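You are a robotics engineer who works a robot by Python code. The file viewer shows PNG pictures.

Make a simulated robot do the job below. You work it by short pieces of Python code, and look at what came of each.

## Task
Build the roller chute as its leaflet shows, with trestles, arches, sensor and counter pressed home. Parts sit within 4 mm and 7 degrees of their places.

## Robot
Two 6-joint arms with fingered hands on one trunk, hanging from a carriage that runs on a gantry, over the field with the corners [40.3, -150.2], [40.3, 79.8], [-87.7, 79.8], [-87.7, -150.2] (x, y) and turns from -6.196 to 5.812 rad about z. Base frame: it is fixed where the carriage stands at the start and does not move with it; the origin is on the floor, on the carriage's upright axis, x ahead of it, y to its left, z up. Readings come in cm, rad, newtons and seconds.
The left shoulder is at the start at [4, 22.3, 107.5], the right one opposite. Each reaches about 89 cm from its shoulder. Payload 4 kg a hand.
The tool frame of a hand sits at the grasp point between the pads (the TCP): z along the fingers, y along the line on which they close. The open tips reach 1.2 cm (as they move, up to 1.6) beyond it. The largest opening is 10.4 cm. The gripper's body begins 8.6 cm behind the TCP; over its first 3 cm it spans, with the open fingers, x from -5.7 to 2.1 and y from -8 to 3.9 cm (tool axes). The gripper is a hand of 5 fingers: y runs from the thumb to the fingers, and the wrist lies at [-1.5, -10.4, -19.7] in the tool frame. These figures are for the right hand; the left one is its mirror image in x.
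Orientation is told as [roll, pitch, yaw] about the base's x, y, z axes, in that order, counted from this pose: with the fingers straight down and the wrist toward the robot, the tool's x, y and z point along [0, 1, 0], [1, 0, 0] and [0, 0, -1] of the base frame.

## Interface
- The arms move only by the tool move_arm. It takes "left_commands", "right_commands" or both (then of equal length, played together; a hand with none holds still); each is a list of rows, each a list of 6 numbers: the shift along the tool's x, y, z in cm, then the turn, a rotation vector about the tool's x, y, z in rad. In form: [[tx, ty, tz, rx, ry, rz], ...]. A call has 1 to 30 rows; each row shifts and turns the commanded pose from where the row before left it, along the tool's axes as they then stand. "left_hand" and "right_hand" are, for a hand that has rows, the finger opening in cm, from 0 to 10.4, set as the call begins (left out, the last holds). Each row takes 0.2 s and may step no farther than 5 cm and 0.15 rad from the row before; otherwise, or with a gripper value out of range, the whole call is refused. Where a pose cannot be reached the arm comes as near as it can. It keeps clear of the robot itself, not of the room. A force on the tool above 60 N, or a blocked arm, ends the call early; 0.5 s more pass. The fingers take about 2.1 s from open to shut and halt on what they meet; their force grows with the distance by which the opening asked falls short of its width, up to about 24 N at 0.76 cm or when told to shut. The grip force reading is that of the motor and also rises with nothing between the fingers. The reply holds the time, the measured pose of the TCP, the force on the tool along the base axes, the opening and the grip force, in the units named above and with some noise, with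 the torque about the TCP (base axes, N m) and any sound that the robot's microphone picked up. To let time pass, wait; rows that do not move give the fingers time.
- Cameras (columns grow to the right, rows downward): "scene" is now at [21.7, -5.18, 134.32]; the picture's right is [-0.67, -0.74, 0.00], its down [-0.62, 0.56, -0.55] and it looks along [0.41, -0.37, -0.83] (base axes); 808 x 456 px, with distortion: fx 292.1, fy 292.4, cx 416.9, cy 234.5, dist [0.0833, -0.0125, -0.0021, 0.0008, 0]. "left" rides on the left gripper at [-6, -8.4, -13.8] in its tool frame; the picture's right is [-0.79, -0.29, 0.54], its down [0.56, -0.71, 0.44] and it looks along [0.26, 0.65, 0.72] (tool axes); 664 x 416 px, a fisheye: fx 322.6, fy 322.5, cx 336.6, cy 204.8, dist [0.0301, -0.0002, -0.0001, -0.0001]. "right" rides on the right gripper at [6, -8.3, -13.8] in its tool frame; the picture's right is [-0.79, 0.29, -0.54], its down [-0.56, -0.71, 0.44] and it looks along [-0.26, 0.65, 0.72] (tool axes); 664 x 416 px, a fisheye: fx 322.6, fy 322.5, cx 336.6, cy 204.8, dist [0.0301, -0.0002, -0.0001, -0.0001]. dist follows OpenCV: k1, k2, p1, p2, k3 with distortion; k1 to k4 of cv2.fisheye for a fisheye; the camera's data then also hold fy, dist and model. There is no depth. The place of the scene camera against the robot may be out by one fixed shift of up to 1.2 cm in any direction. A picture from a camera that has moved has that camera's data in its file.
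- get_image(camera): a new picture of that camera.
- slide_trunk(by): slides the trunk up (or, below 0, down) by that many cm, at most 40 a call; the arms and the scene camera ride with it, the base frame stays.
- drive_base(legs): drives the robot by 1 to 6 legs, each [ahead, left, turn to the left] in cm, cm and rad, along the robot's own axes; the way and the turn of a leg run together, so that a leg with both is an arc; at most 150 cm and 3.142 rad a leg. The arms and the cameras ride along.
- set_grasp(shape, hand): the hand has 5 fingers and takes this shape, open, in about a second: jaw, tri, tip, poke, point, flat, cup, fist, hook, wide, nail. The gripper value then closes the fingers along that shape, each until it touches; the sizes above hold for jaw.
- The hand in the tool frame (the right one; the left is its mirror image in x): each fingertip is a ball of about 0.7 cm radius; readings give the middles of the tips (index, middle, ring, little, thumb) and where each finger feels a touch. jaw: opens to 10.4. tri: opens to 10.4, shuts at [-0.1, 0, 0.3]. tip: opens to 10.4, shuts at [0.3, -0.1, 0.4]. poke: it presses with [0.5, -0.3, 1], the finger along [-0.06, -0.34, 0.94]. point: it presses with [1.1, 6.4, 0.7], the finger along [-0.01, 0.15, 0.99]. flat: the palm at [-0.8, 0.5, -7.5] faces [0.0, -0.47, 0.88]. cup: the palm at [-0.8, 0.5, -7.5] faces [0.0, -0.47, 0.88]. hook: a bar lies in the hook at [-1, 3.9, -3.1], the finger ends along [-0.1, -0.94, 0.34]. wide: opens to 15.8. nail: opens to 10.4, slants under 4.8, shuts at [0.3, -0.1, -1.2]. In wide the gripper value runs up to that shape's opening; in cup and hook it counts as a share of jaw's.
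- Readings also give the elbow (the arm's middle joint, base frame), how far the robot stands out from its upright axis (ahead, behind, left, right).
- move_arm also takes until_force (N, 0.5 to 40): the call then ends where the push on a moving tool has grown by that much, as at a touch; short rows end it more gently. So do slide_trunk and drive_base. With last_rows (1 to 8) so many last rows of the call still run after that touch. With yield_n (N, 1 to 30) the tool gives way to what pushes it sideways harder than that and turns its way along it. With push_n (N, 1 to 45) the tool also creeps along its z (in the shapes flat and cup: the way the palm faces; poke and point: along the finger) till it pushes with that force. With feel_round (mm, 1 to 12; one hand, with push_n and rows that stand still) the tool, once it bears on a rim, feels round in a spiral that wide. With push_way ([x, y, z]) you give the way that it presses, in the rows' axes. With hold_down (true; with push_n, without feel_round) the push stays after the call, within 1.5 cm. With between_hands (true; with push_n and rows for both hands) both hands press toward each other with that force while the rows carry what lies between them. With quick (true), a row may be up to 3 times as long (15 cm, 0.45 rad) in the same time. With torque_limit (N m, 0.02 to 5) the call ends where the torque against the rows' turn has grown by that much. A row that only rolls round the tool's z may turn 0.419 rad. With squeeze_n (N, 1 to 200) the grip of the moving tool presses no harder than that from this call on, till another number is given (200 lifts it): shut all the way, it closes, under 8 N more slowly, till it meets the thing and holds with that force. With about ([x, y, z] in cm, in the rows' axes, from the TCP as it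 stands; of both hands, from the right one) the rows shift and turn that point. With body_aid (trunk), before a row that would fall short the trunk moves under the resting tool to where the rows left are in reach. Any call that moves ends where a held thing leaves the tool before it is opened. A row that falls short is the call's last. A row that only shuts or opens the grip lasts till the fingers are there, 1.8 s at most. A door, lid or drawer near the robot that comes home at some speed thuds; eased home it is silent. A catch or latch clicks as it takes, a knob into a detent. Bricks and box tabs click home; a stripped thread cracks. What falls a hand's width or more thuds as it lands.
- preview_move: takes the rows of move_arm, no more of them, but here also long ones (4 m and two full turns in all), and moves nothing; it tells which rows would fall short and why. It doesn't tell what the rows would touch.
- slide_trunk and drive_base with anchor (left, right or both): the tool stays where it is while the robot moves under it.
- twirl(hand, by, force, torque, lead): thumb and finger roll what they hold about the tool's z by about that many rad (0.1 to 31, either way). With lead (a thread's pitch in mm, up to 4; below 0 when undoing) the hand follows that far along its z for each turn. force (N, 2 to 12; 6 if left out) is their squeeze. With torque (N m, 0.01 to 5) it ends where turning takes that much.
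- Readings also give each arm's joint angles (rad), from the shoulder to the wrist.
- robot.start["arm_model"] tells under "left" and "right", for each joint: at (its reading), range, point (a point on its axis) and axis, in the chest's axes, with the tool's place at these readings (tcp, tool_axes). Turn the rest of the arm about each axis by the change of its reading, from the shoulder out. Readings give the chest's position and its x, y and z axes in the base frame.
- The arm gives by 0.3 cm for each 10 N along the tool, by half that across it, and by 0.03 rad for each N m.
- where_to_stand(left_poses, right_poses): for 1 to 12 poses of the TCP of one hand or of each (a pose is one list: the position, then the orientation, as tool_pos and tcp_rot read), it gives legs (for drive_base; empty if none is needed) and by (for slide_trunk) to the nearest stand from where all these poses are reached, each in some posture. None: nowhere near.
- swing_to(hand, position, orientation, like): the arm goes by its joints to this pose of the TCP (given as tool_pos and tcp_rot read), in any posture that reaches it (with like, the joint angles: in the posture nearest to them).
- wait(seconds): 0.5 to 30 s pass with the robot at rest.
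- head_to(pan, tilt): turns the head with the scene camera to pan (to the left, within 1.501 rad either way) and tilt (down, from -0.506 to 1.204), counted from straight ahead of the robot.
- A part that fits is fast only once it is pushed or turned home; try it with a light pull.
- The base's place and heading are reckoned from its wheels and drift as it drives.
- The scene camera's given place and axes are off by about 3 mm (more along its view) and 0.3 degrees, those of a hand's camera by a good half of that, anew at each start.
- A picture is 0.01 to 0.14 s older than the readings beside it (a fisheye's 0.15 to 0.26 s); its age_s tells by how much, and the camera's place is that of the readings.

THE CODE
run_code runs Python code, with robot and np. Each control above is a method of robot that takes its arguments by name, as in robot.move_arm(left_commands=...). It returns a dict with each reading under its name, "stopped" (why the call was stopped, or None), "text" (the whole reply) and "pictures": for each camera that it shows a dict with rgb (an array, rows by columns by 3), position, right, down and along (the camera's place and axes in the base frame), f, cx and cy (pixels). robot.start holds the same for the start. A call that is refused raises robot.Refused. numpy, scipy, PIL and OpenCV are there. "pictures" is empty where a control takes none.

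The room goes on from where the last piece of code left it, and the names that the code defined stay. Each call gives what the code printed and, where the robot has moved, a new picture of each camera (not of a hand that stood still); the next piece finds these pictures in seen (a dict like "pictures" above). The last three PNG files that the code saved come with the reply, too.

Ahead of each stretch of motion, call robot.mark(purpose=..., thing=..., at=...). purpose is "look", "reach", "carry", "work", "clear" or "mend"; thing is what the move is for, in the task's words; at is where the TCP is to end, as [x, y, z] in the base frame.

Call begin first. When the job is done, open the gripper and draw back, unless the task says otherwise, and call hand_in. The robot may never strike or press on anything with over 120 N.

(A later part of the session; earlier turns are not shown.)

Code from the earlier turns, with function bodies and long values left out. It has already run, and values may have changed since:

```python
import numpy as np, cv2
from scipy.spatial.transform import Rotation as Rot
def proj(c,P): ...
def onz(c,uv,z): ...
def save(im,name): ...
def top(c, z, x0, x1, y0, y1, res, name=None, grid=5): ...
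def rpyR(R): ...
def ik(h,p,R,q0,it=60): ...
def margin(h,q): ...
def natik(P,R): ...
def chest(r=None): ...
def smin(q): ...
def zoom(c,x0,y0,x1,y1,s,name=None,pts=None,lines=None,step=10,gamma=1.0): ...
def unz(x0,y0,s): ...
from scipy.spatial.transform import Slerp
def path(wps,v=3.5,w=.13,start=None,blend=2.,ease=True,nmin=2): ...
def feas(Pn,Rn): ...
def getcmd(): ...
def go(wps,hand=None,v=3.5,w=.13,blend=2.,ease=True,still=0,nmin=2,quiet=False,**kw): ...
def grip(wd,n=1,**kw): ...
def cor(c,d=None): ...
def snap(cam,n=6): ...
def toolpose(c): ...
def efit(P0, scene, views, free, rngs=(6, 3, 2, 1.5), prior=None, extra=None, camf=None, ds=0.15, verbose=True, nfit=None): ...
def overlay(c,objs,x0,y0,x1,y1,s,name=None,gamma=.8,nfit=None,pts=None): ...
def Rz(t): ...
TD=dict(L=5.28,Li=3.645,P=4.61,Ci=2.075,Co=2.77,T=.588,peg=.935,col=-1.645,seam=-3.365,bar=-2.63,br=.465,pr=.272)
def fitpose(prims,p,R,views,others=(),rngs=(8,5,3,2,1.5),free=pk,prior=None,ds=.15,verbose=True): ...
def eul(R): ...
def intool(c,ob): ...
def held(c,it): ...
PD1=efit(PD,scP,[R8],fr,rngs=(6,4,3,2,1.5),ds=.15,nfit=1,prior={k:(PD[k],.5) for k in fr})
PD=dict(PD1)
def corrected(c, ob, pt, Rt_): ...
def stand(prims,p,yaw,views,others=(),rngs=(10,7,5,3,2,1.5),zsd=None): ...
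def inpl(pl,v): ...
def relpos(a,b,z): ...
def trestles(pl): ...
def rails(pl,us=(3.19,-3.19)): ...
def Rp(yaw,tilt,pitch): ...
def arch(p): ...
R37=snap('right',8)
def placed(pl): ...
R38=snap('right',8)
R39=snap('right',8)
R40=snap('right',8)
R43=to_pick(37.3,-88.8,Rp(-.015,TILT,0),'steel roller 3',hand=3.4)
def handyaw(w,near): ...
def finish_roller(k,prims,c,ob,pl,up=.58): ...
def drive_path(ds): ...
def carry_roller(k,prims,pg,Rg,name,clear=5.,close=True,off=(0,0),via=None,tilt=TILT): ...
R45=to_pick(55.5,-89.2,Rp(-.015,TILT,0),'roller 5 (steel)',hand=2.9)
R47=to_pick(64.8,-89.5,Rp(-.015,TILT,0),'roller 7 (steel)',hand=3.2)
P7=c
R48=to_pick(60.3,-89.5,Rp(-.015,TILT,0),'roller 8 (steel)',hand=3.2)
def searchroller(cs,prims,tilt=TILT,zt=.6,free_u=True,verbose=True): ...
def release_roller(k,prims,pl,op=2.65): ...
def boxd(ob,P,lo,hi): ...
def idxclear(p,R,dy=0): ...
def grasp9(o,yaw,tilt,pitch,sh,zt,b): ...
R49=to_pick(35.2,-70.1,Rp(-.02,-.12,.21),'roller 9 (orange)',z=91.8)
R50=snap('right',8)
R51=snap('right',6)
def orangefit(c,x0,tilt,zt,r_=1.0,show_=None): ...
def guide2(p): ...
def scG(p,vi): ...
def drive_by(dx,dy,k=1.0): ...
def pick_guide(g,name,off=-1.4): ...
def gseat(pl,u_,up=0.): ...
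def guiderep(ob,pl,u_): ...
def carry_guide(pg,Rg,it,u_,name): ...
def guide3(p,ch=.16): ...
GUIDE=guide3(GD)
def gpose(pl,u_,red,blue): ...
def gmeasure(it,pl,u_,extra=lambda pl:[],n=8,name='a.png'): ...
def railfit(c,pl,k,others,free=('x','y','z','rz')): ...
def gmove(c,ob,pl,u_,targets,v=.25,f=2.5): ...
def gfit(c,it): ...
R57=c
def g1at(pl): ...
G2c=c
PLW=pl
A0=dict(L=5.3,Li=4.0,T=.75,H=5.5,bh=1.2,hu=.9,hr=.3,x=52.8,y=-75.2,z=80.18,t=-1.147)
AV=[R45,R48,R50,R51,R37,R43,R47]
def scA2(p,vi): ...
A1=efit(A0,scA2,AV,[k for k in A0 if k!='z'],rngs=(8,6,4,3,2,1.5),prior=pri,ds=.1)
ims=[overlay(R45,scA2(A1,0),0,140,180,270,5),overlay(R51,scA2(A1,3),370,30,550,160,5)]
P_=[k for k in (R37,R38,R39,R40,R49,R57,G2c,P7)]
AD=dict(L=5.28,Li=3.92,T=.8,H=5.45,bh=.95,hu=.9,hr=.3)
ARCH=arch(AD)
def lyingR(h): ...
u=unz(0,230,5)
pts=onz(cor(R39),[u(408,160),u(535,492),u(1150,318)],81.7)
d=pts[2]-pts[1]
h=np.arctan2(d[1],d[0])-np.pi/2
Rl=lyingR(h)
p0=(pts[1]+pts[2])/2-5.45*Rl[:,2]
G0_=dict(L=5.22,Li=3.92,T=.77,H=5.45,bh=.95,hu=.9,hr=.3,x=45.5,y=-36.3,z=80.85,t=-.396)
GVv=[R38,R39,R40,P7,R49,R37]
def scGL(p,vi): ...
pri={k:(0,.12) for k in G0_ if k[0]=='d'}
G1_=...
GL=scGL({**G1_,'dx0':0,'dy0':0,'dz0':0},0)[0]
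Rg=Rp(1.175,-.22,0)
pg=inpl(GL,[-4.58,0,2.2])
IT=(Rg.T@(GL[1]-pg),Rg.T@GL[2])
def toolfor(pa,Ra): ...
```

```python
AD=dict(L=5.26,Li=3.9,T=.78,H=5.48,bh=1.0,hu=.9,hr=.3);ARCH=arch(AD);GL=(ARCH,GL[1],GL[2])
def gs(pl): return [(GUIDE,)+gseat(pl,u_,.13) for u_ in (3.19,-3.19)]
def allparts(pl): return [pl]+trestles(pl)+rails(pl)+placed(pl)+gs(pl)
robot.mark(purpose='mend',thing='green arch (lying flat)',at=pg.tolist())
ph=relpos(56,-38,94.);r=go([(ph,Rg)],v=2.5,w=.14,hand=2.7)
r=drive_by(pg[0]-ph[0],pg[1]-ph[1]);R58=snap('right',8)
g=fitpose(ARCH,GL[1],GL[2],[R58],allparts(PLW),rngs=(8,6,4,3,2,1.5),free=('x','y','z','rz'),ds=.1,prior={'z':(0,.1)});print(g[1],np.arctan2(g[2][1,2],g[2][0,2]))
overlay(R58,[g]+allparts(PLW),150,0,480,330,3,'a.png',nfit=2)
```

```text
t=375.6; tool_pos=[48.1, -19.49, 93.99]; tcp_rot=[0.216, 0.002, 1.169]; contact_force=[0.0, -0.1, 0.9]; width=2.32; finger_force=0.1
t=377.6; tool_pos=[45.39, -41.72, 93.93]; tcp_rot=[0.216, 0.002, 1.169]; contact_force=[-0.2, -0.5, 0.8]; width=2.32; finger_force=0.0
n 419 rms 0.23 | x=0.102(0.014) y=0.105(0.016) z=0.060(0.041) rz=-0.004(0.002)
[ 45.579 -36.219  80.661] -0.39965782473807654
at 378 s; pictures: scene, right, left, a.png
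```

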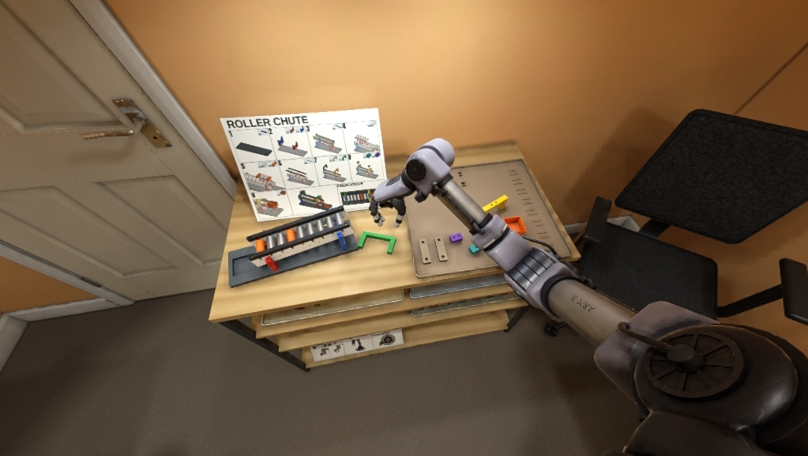

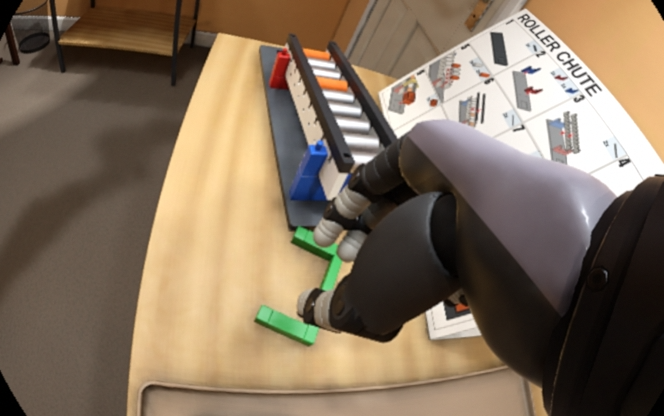

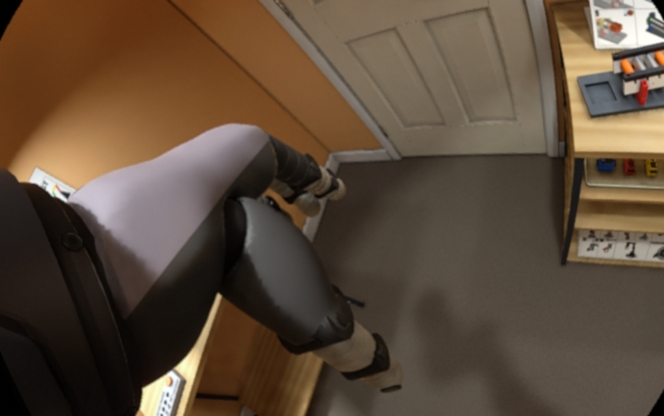

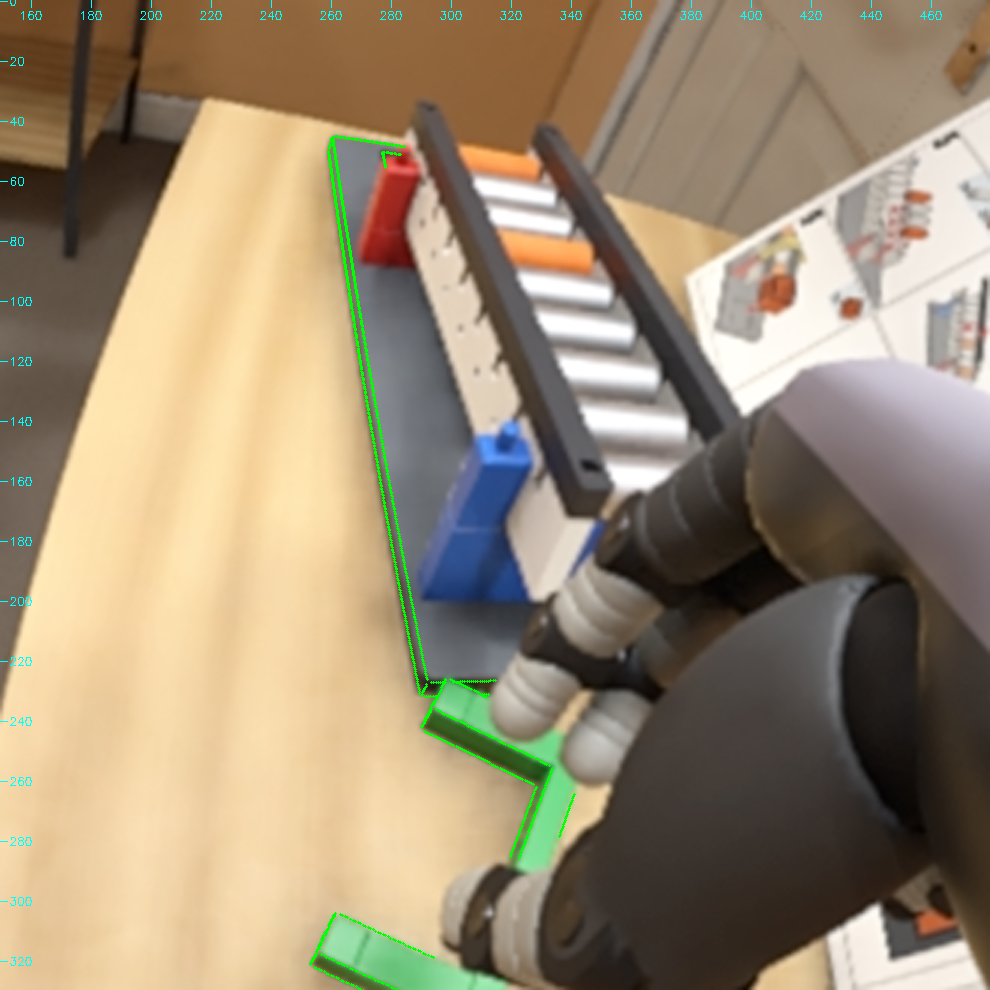

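```python
GL=g;hb=np.arctan2(g[2][1,0],g[2][0,0]);Rg=Rp(hb,-.22,0);pg=inpl(GL,[-4.58,0,2.25]);pg[2]=81.3
r=go([(pg+[0,0,3.5],Rg),(pg+[0,0,.8],Rg)],v=3,quiet=True)
r=go([(pg,Rg)],v=.25,until_force=2.5,ease=False);print(r.get('right_touch'))
c=snap('right',6)
g=fitpose(ARCH,GL[1],GL[2],[c],allparts(PLW),rngs=(6,4,3,2,1.5),free=('x','y','z','rz'),ds=.1,prior={'z':(0,.15)});print(g[1],np.arctan2(g[2][1,2],g[2][0,2]))
print('tcp in arch',g[2].T@(toolpose(c)[0]-g[1]))
overlay(c,[g]+allparts(PLW),220,100,440,340,4,'a.png',nfit=2)
```

```text
t=380.5; tool_pos=[45.92, -41.34, 81.52]; tcp_rot=[0.222, 0.002, 1.169]; contact_force=[-1.0, -0.5, 0.0]; width=2.39; finger_force=0.0
   >> ["stopped in row 4 (right hand): the force on the tool changed by as much as was asked; the commanded pose now lies on the row's line, as far along as the tool got"]
[None, [-1.39, 1.85, 1.26], None, None, None]
n 225 rms 0.30 | x=-0.146(0.012) y=-0.051(0.021) z=-0.030(0.034) rz=0.004(0.002)
[ 45.433 -36.27   80.63 ] -0.396003768059286
tcp in arch [-4.435  0.779  2.427]
at 380 s; pictures: scene, right, a.png
```

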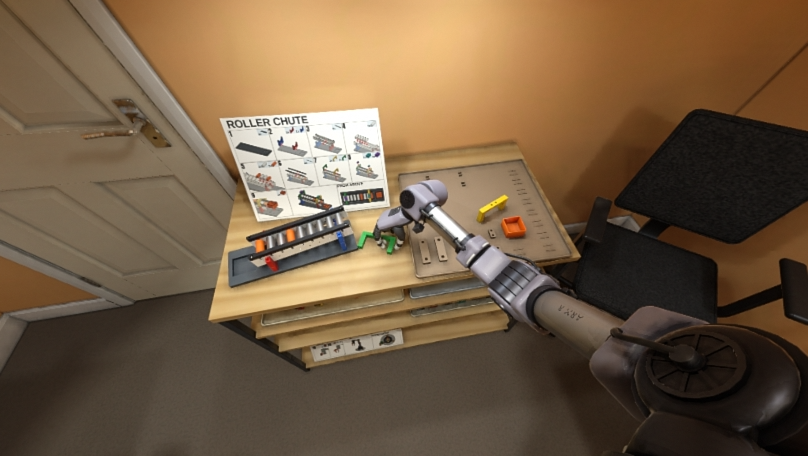

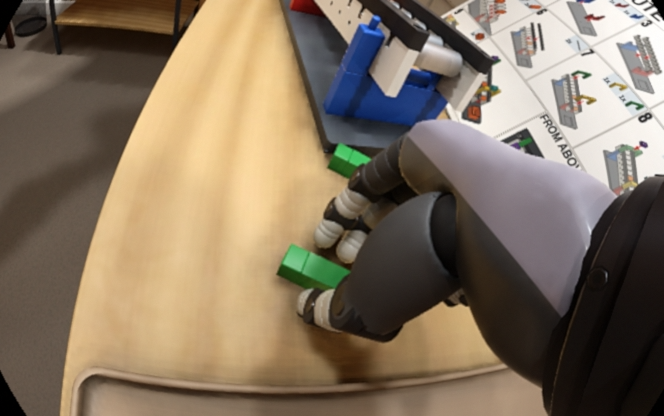

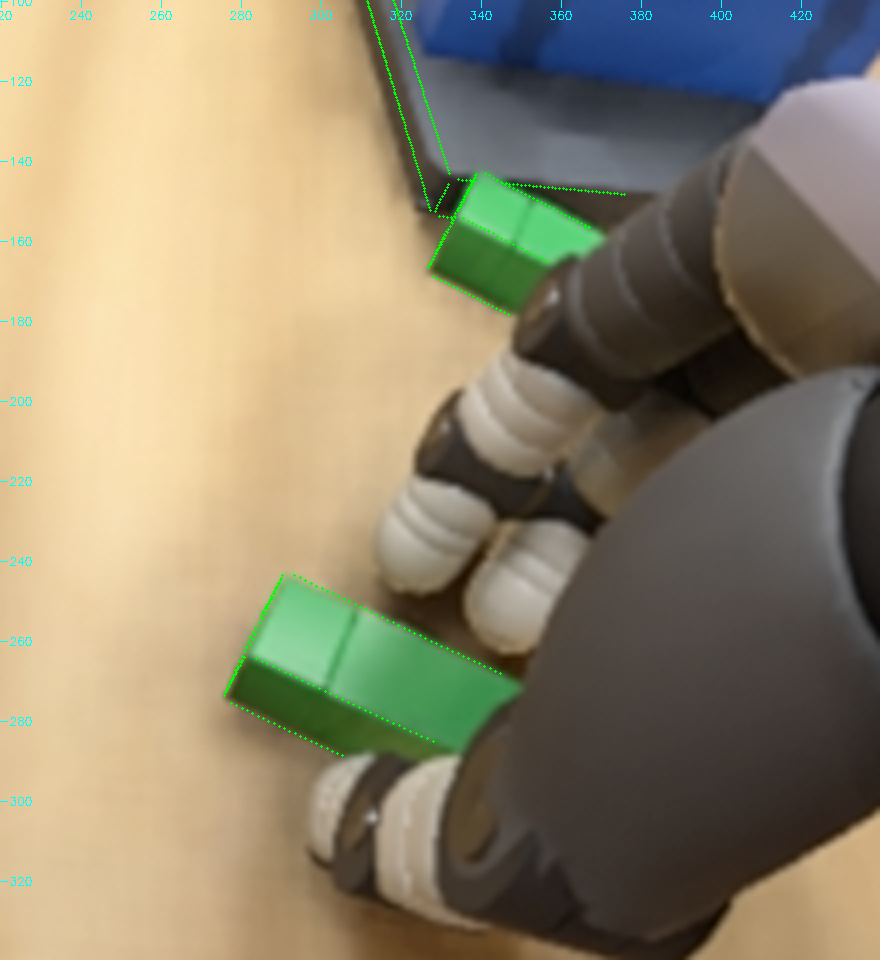

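```python
r=grip(0,squeeze_n=14);t=r.get('right_touch');assert t and t[0] and t[1] and t[4]
c=snap('right',4);g=fitpose(ARCH,g[1],g[2],[c],allparts(PLW),rngs=(6,4,3,2,1.5),free=('x','y','z','rz'),ds=.1,prior={'z':(0,.15)});it=intool(c,g);print(g[1],it[0])
p,R=getcmd();b_=g[2][:,0]
robot.mark(purpose='mend',thing='green arch (stand it up)',at=[42.7,-42.7,82.5])
r=go([(p-.5*b_+[0,0,.8],R),(p-1.3*b_+[0,0,2.2],R)],v=.8,ease=False,blend=0);print(r.get('right_touch'))
c=snap('right',6);sc=snap('scene',6);R59=c
ob=(ARCH,)+held(c,it);overlay(c,[ob],220,100,440,340,4,'a.png');overlay(sc,[ob],340,200,440,280,8,'b.png')
```

```text
t=381.8; tool_pos=[45.93, -41.32, 81.53]; tcp_rot=[0.222, 0.002, 1.171]; contact_force=[-0.5, -0.5, 1.1]; width=1.02; finger_force=13.9
[[0.63, 0.7, 0.39], [-1.01, 0.84, 0.37], [-2.56, -0.7, -5.6], [-4.24, -0.98, -6.21], [0.01, -1.78, 0.25]] [('right_touch', [[0.58, 0.17, 0.44], [-1.09, 0.31, 0.52], None, None, [-0.06, -1.18, 0.29]])]
n 206 rms 0.32 | x=-0.115(0.012) y=-0.250(0.022) z=-0.048(0.034) rz=0.008(0.002)
[ 45.318 -36.521  80.582] [2.213 4.128 1.356]
t=383.1; tool_pos=[45.41, -42.51, 83.71]; tcp_rot=[0.222, 0.002, 1.169]; contact_force=[-0.1, -1.0, 0.1]; width=0.59; finger_force=13.9
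[[0.62, 0.31, 0.49], [-0.98, 0.21, 0.42], None, None, [-0.01, -1.13, 0.24]]
at 383 s; pictures: scene, right, a.png, b.png
```

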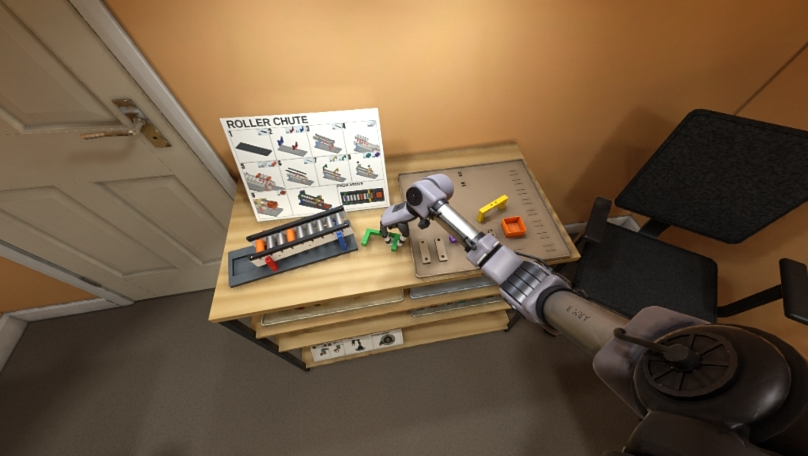

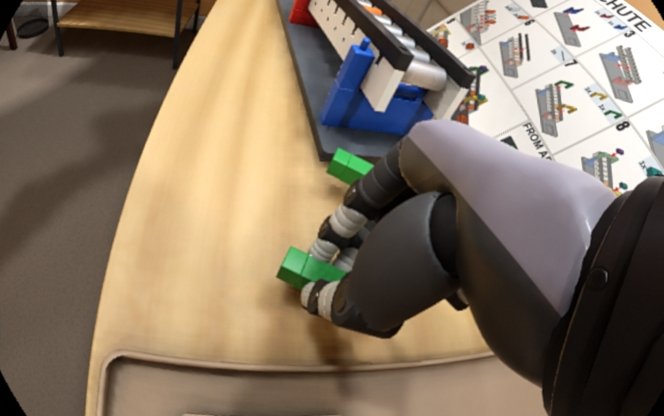

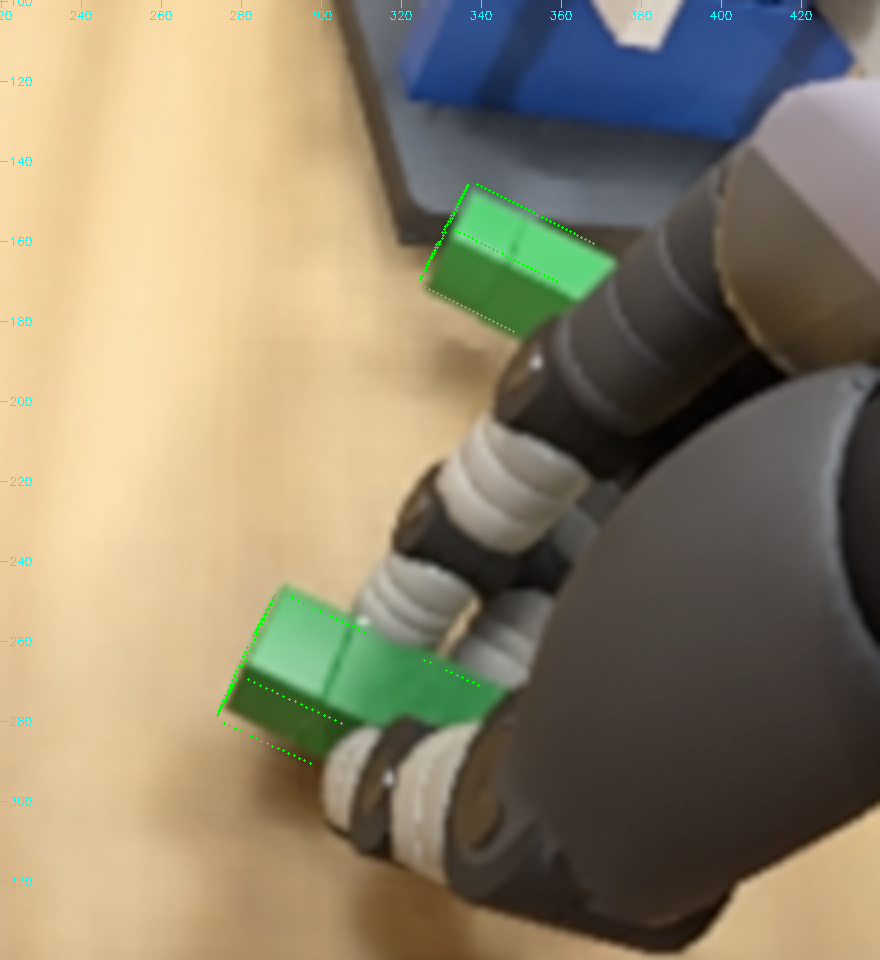

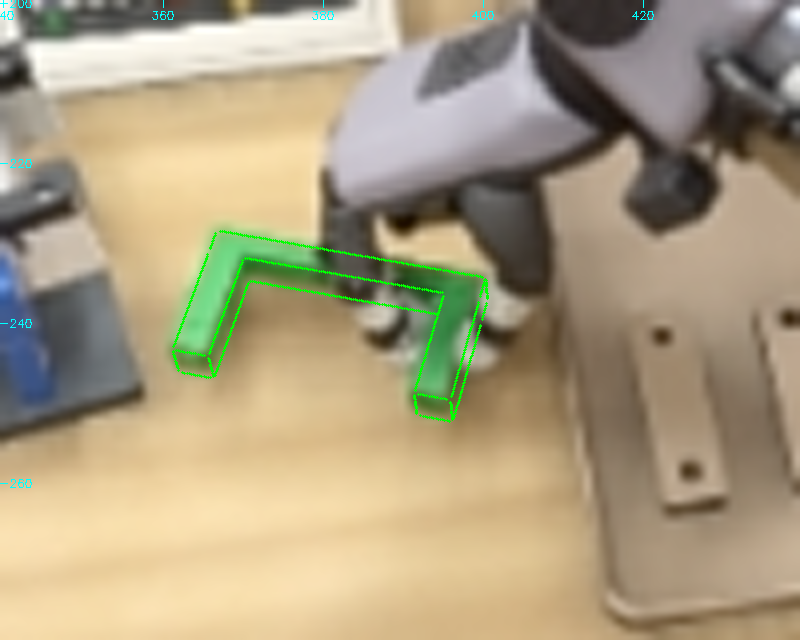

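```python
ob=fitpose(ARCH,ob[1],ob[2],[c],rngs=(6,4,3,2,1.5),ds=.06,prior={'rx':(0,.05),'ry':(0,.05),'z':(0,.2)});it=intool(c,ob);print(it[0],ob[2])
pf,Rf=corrected(c,ob,[44.3,-38.6,80.05+1.5],Rz(1.13));print(pf,rpyR(Rf))
p,R=getcmd();Rm=Slerp([0,1],Rot.from_matrix([R,Rf]))(.5).as_matrix()
rows,Pn,Rn=path([((p+pf)/2+[0,0,1.],Rm),(pf,Rf)],v=1.5,w=.11,start=getcmd());print(len(rows),feas(Pn,Rn))
low=[min((P+Rr_@(it[0]+it[1]@np.array([a,b,d])))[2] for a in (-5.3,5.3) for b in (-.8,.8) for d in (0,5.5)) for P,Rr_ in zip(Pn,Rn)];print(np.round(low,1))
print([np.round(P+Rr_@[6,-8.3,-13.8],0).tolist() for P,Rr_ in zip(Pn[::3],Rn[::3])])
print(robot.preview_move(right_commands=rows)['text'][:400])
```

```text
n 333 rms 0.25 | x=0.197(0.023) y=0.257(0.048) z=-0.360(0.073) rx=-0.021(0.006) ry=-0.009(0.007) rz=-0.013(0.001)
[2.056 4.442 1.689] [[ 0.39  -0.01   0.921]
 [ 0.921  0.024 -0.39 ]
 [-0.018  1.     0.018]]
[ 41.363 -42.119  83.99 ] [-1.331 -0.001  1.146]
16 (np.float64(0.39138248872717224), np.float64(0.00956279821984562))
[81.6 81.5 81.4 81.4 81.4 81.5 81.6 81.6 81.5 81.5 81.4 81.4 81.4 81.5 81.6 81.6]
[[39.0, -49.0, 98.0], [34.0, -47.0, 97.0], [30.0, -45.0, 94.0], [27.0, -44.0, 90.0], [25.0, -44.0, 85.0], [24.0, -44.0, 81.0]]
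every row is in reach
right fingertips at the last pose, as now bent (base frame): [[41.9, -41.5, 83.3], [42.2, -41.6, 84.9], [36.0, -40.2, 88.2], [35.8, -40.4, 89.8], [41.0, -43.6, 83.9]]
at 383 s; pictures: scene
```

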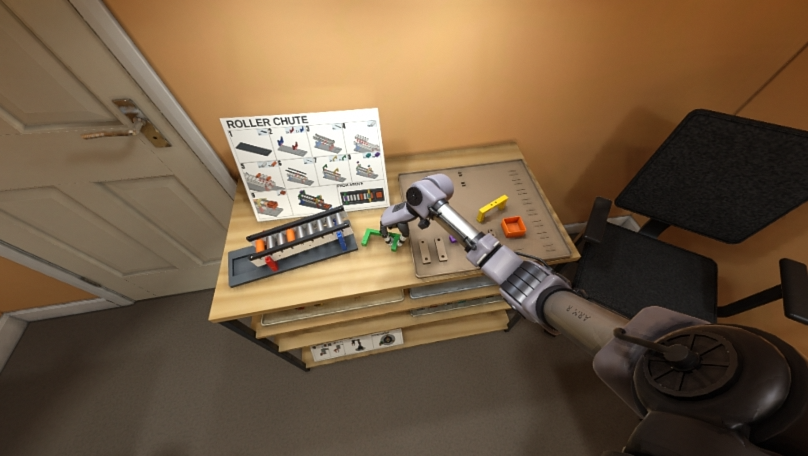

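```python
r=go([((p+pf)/2+[0,0,1.],Rm),(pf,Rf)],v=1.5,w=.11);print(r.get('right_touch'))
c=snap('right',8);sc=snap('scene',6);R60=c
ob=fitpose(ARCH,*held(c,it),[c],rngs=(6,4,3,2,1.5),ds=.06,prior={'rx':(0,.05),'ry':(0,.05),'x':(0,.15)});it=intool(c,ob);print(it[0],ob[1],eul(ob[2]),ob[2][:,2])
print([inpl(ob,[a,b,0])[2] for a in (-4.6,4.6) for b in (-.78,.78)])
overlay(c,[ob],220,100,440,340,4,'a.png');overlay(sc,[ob],330,190,450,290,8,'b.png')
```

```text
t=386.7; tool_pos=[41.31, -42.03, 83.86]; tcp_rot=[-1.326, -0.005, 1.146]; contact_force=[-0.9, 0.4, -0.1]; width=0.59; finger_force=14.3
[[0.61, 0.19, 0.4], [-1.06, 0.26, 0.34], None, None, [0.06, -1.1, 0.3]]
n 328 rms 0.26 | x=0.041(0.079) y=-0.049(0.017) z=-0.031(0.006) rx=-0.011(0.003) ry=0.010(0.007) rz=0.009(0.006)
[2.072 4.414 1.752] [ 44.409 -38.312  81.376] [0.01  0.009 1.139] [0.013 0.004 1.   ]
[np.float64(81.41094877533672), np.float64(81.42728984332668), np.float64(81.32509759866541), np.float64(81.34143866665536)]
at 387 s; pictures: scene, right, a.png, b.png
```

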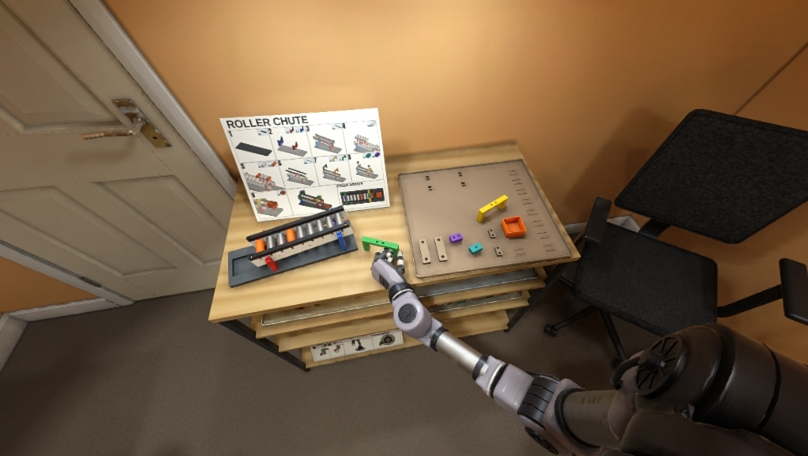

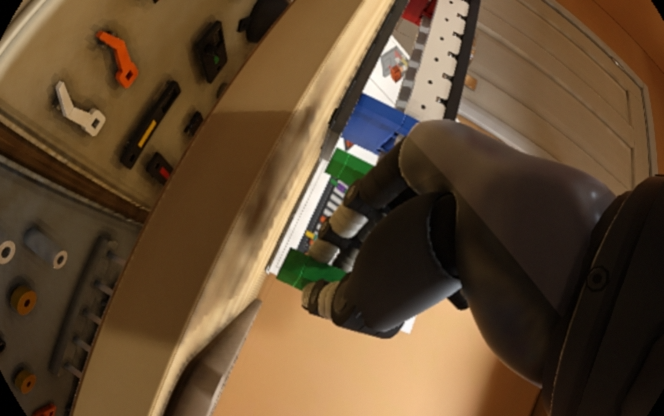

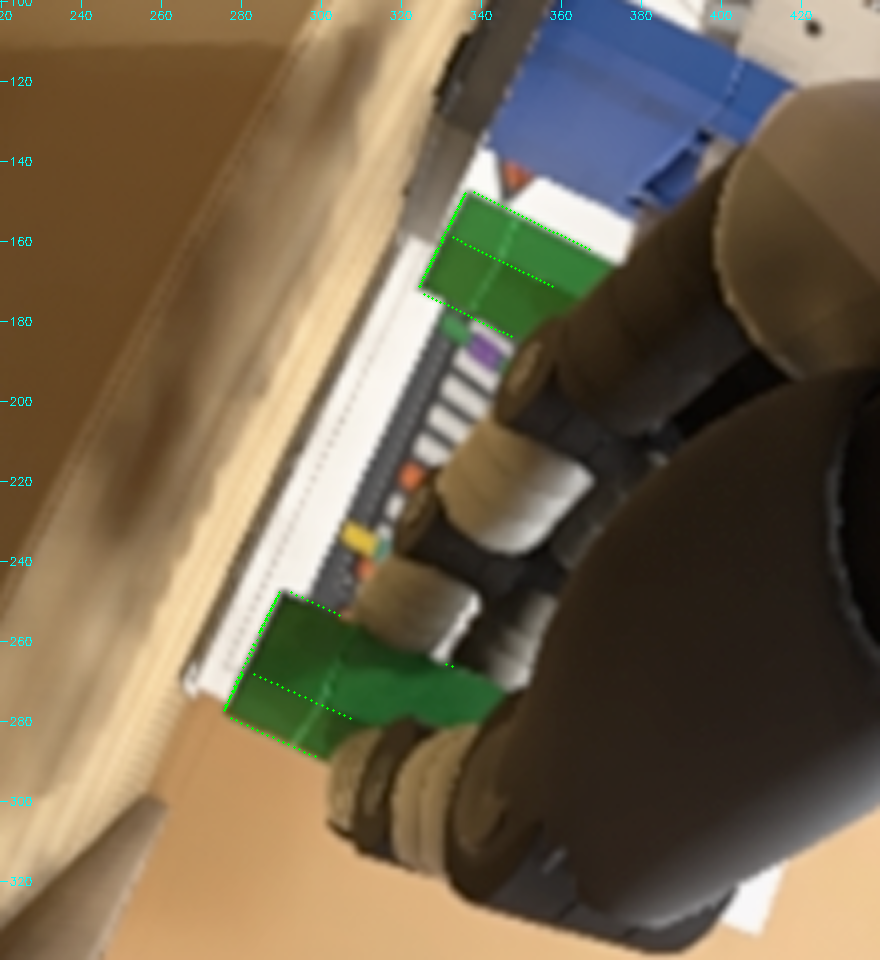

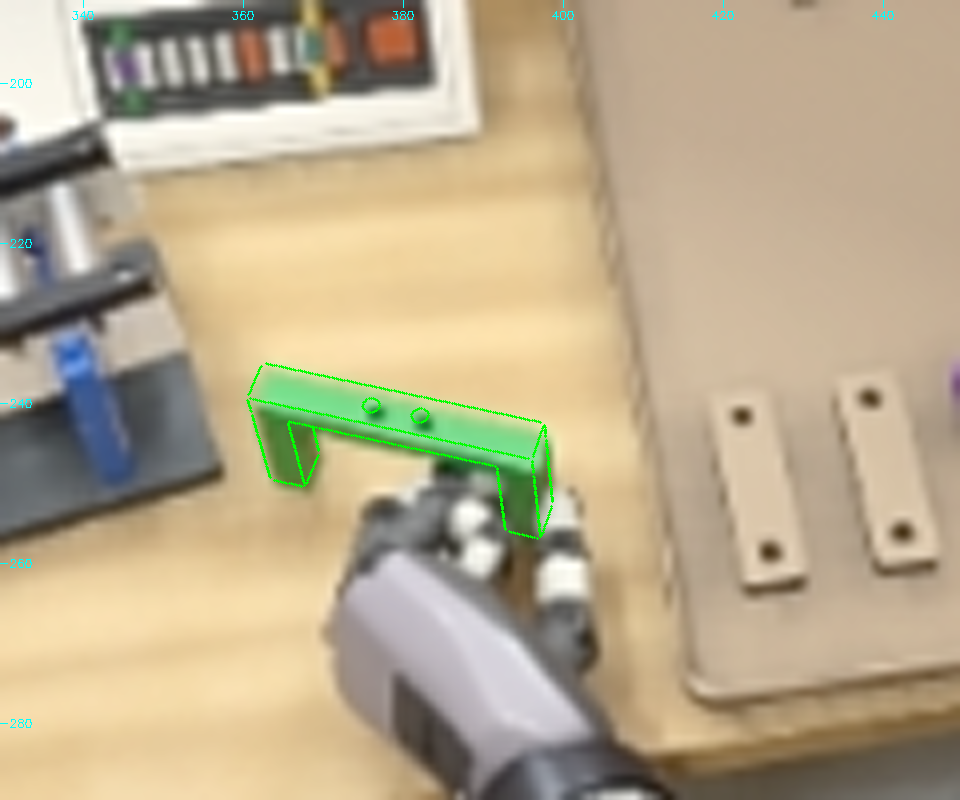

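```python
p,R=corrected(c,ob,[ob[1][0],ob[1][1],79.75],Rz(eul(ob[2])[2]))
r=go([(p+[0,0,.8],R),(p,R)],v=.3,until_force=3,ease=False,blend=0);print(r.get('right_touch'),r['right_torque'])
c=snap('right',8)
ob=fitpose(ARCH,*held(c,it),[c],rngs=(6,4,3,2,1.5),ds=.06,prior={'rx':(0,.05),'ry':(0,.05),'x':(0,.15)});it=intool(c,ob);print(it[0],ob[1],eul(ob[2]),ob[2][:,2])
print([inpl(ob,[a,b,0])[2] for a in (-4.6,4.6) for b in (-.78,.78)])
overlay(c,[ob],220,100,440,340,4,'a.png')
```

```text
t=388.2; tool_pos=[41.45, -42.02, 82.36]; tcp_rot=[-1.344, -0.009, 1.146]; contact_force=[-0.5, -0.8, 1.1]; width=0.58; finger_force=13.7
[[0.63, 0.27, 0.36], [-0.99, 0.28, 0.45], None, None, [0.05, -1.23, 0.24]] [-0.02, -0.03, 0.02]
n 312 rms 0.26 | x=0.059(0.088) y=0.052(0.019) z=0.221(0.006) rx=0.004(0.003) ry=-0.023(0.007) rz=0.006(0.006)
[1.85  4.488 1.734] [ 44.391 -38.432  80.231] [-0.027 -0.009  1.143] [-0.028  0.003  1.   ]
[np.float64(80.212682885108), np.float64(80.17115873651177), np.float64(80.29148295252996), np.float64(80.24995880393374)]
at 388 s; pictures: scene, right, a.png
```

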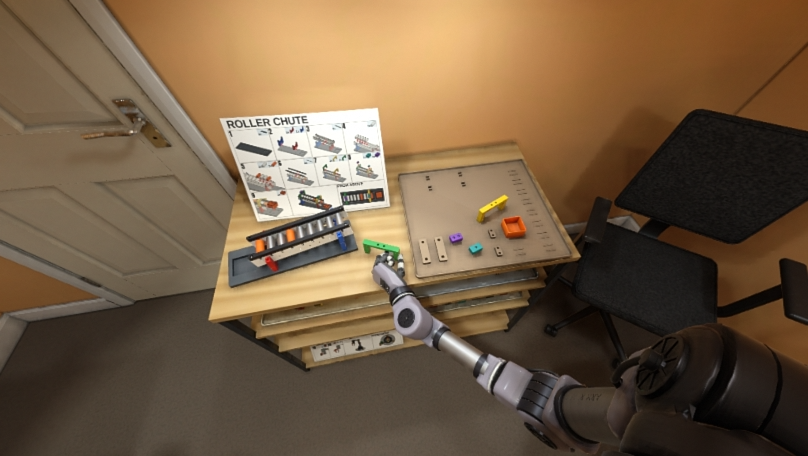

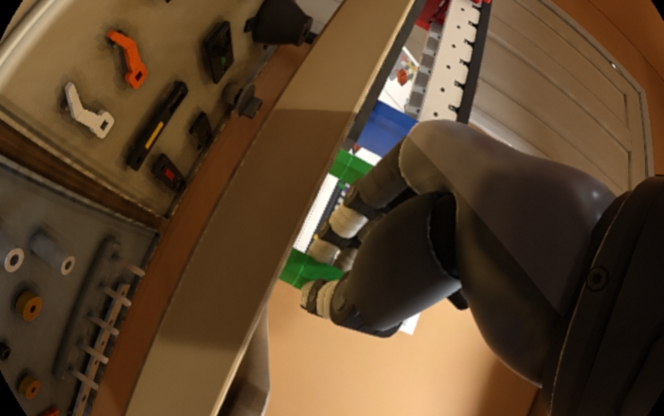

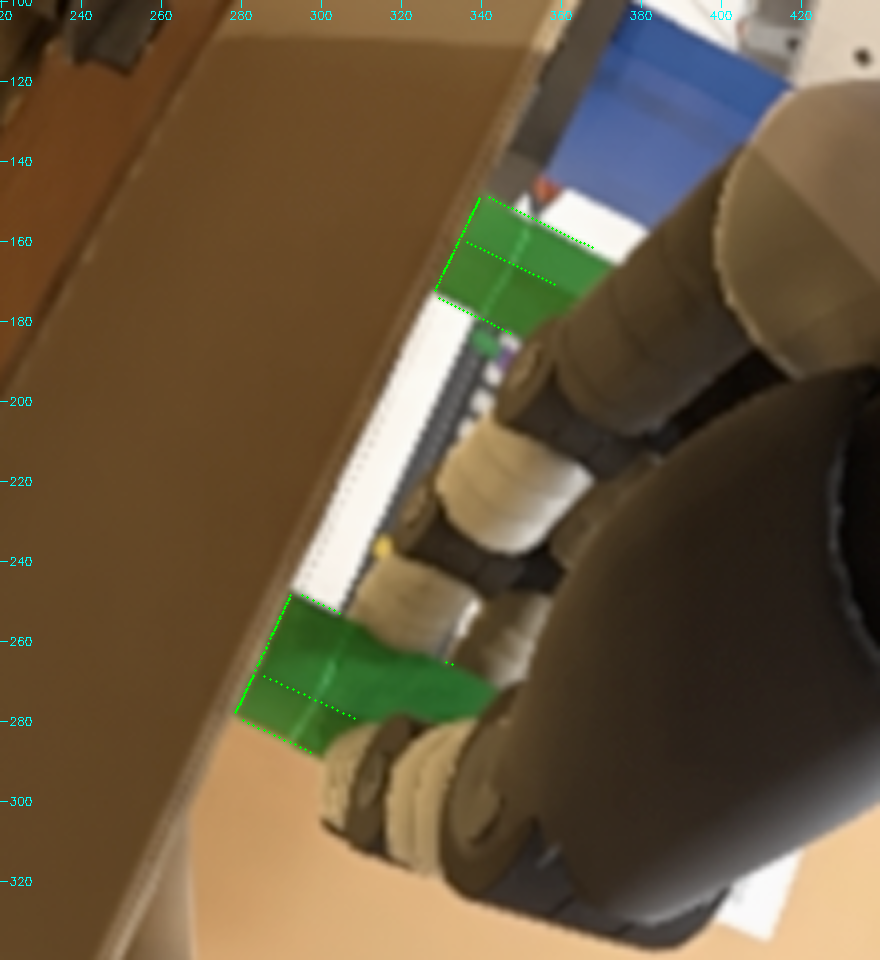

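```python
p,R=getcmd()
r=go([(p+[0,0,-.5],R)],v=.12,until_force=2.5,ease=False,blend=0);print(r.get('right_touch'),r['right_torque'])
c=snap('right',8);zoom(c,220,100,440,340,4,'a.png')
```

```text
t=389.3; tool_pos=[41.45, -41.95, 82.42]; tcp_rot=[-1.342, -0.009, 1.146]; contact_force=[0.8, 0.0, 1.6]; width=0.58; finger_force=14.4
   >> ["stopped in row 3 (right hand): the force on the tool changed by as much as was asked; the commanded pose now lies on the row's line, as far along as the tool got"]
[[0.63, 0.19, 0.45], [-0.92, 0.18, 0.44], None, None, [0.04, -1.2, 0.32]] [0.0, 0.01, -0.01]
at 389 s; pictures: scene, a.png
```

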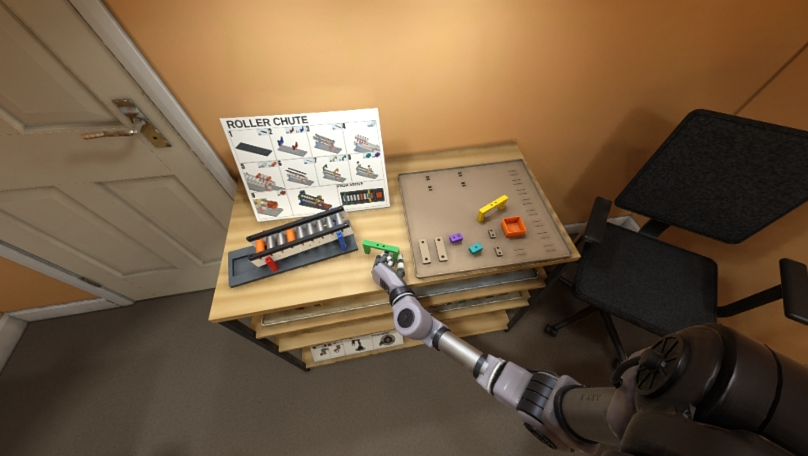

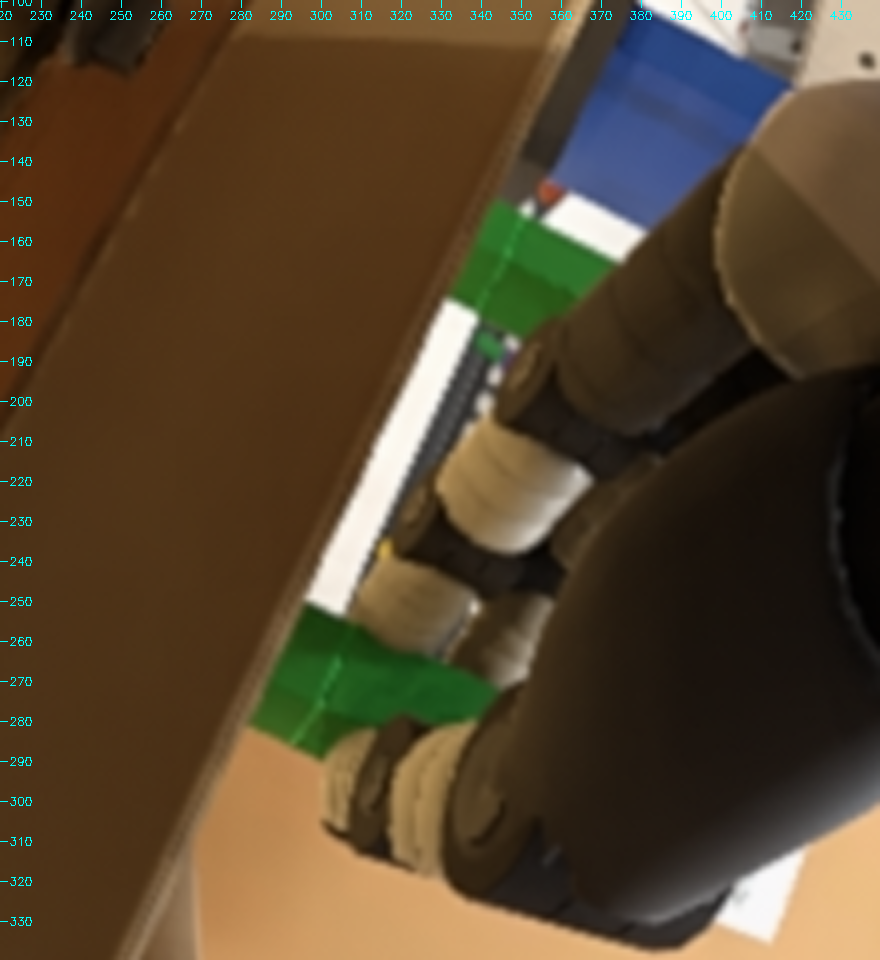

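```python
p,R=getcmd();robot.mark(purpose='clear',thing='green arch',at=(p-3.5*R[:,2]).tolist())
r=grip(2.9)
a_=np.array([R[0,2],R[1,2],0]);a_/=np.linalg.norm(a_)
r=go([(p-2.2*a_+[0,0,.25],R),(p-3.8*a_+[0,0,1.6],R)],v=1.1,blend=0)
c=snap('right',8);sc=snap('scene',6)
GS=stand(ARCH,[44.2,-38.5,79.95],1.14,[c],rngs=(8,6,4,3,2,1.5));print(GS[1],eul(GS[2]))
overlay(c,[GS],220,100,440,340,4,'a.png');overlay(sc,[GS],330,190,450,290,8,'b.png')
```

```text
t=390.8; tool_pos=[41.44, -41.96, 82.39]; tcp_rot=[-1.342, -0.009, 1.146]; contact_force=[-0.6, -0.1, -0.5]; width=2.81; finger_force=0.1
[[0.64, 2.13, 0.41], [-0.94, 2.13, 0.45], [-2.6, -0.67, -5.71], [-4.22, -1.02, -6.24], [-0.04, -2.3, 0.3]] []
t=392.3; tool_pos=[37.97, -40.45, 83.95]; tcp_rot=[-1.342, -0.009, 1.146]; contact_force=[-0.1, 0.0, 0.4]; width=2.77; finger_force=0.0
n 225 rms 0.30 | x=-0.108(0.061) y=0.116(0.010) z=0.014(0.010) rz=0.007(0.005)
[ 44.092 -38.384  79.964] [0.    0.    1.147]
at 392 s; pictures: scene, right, a.png, b.png
```

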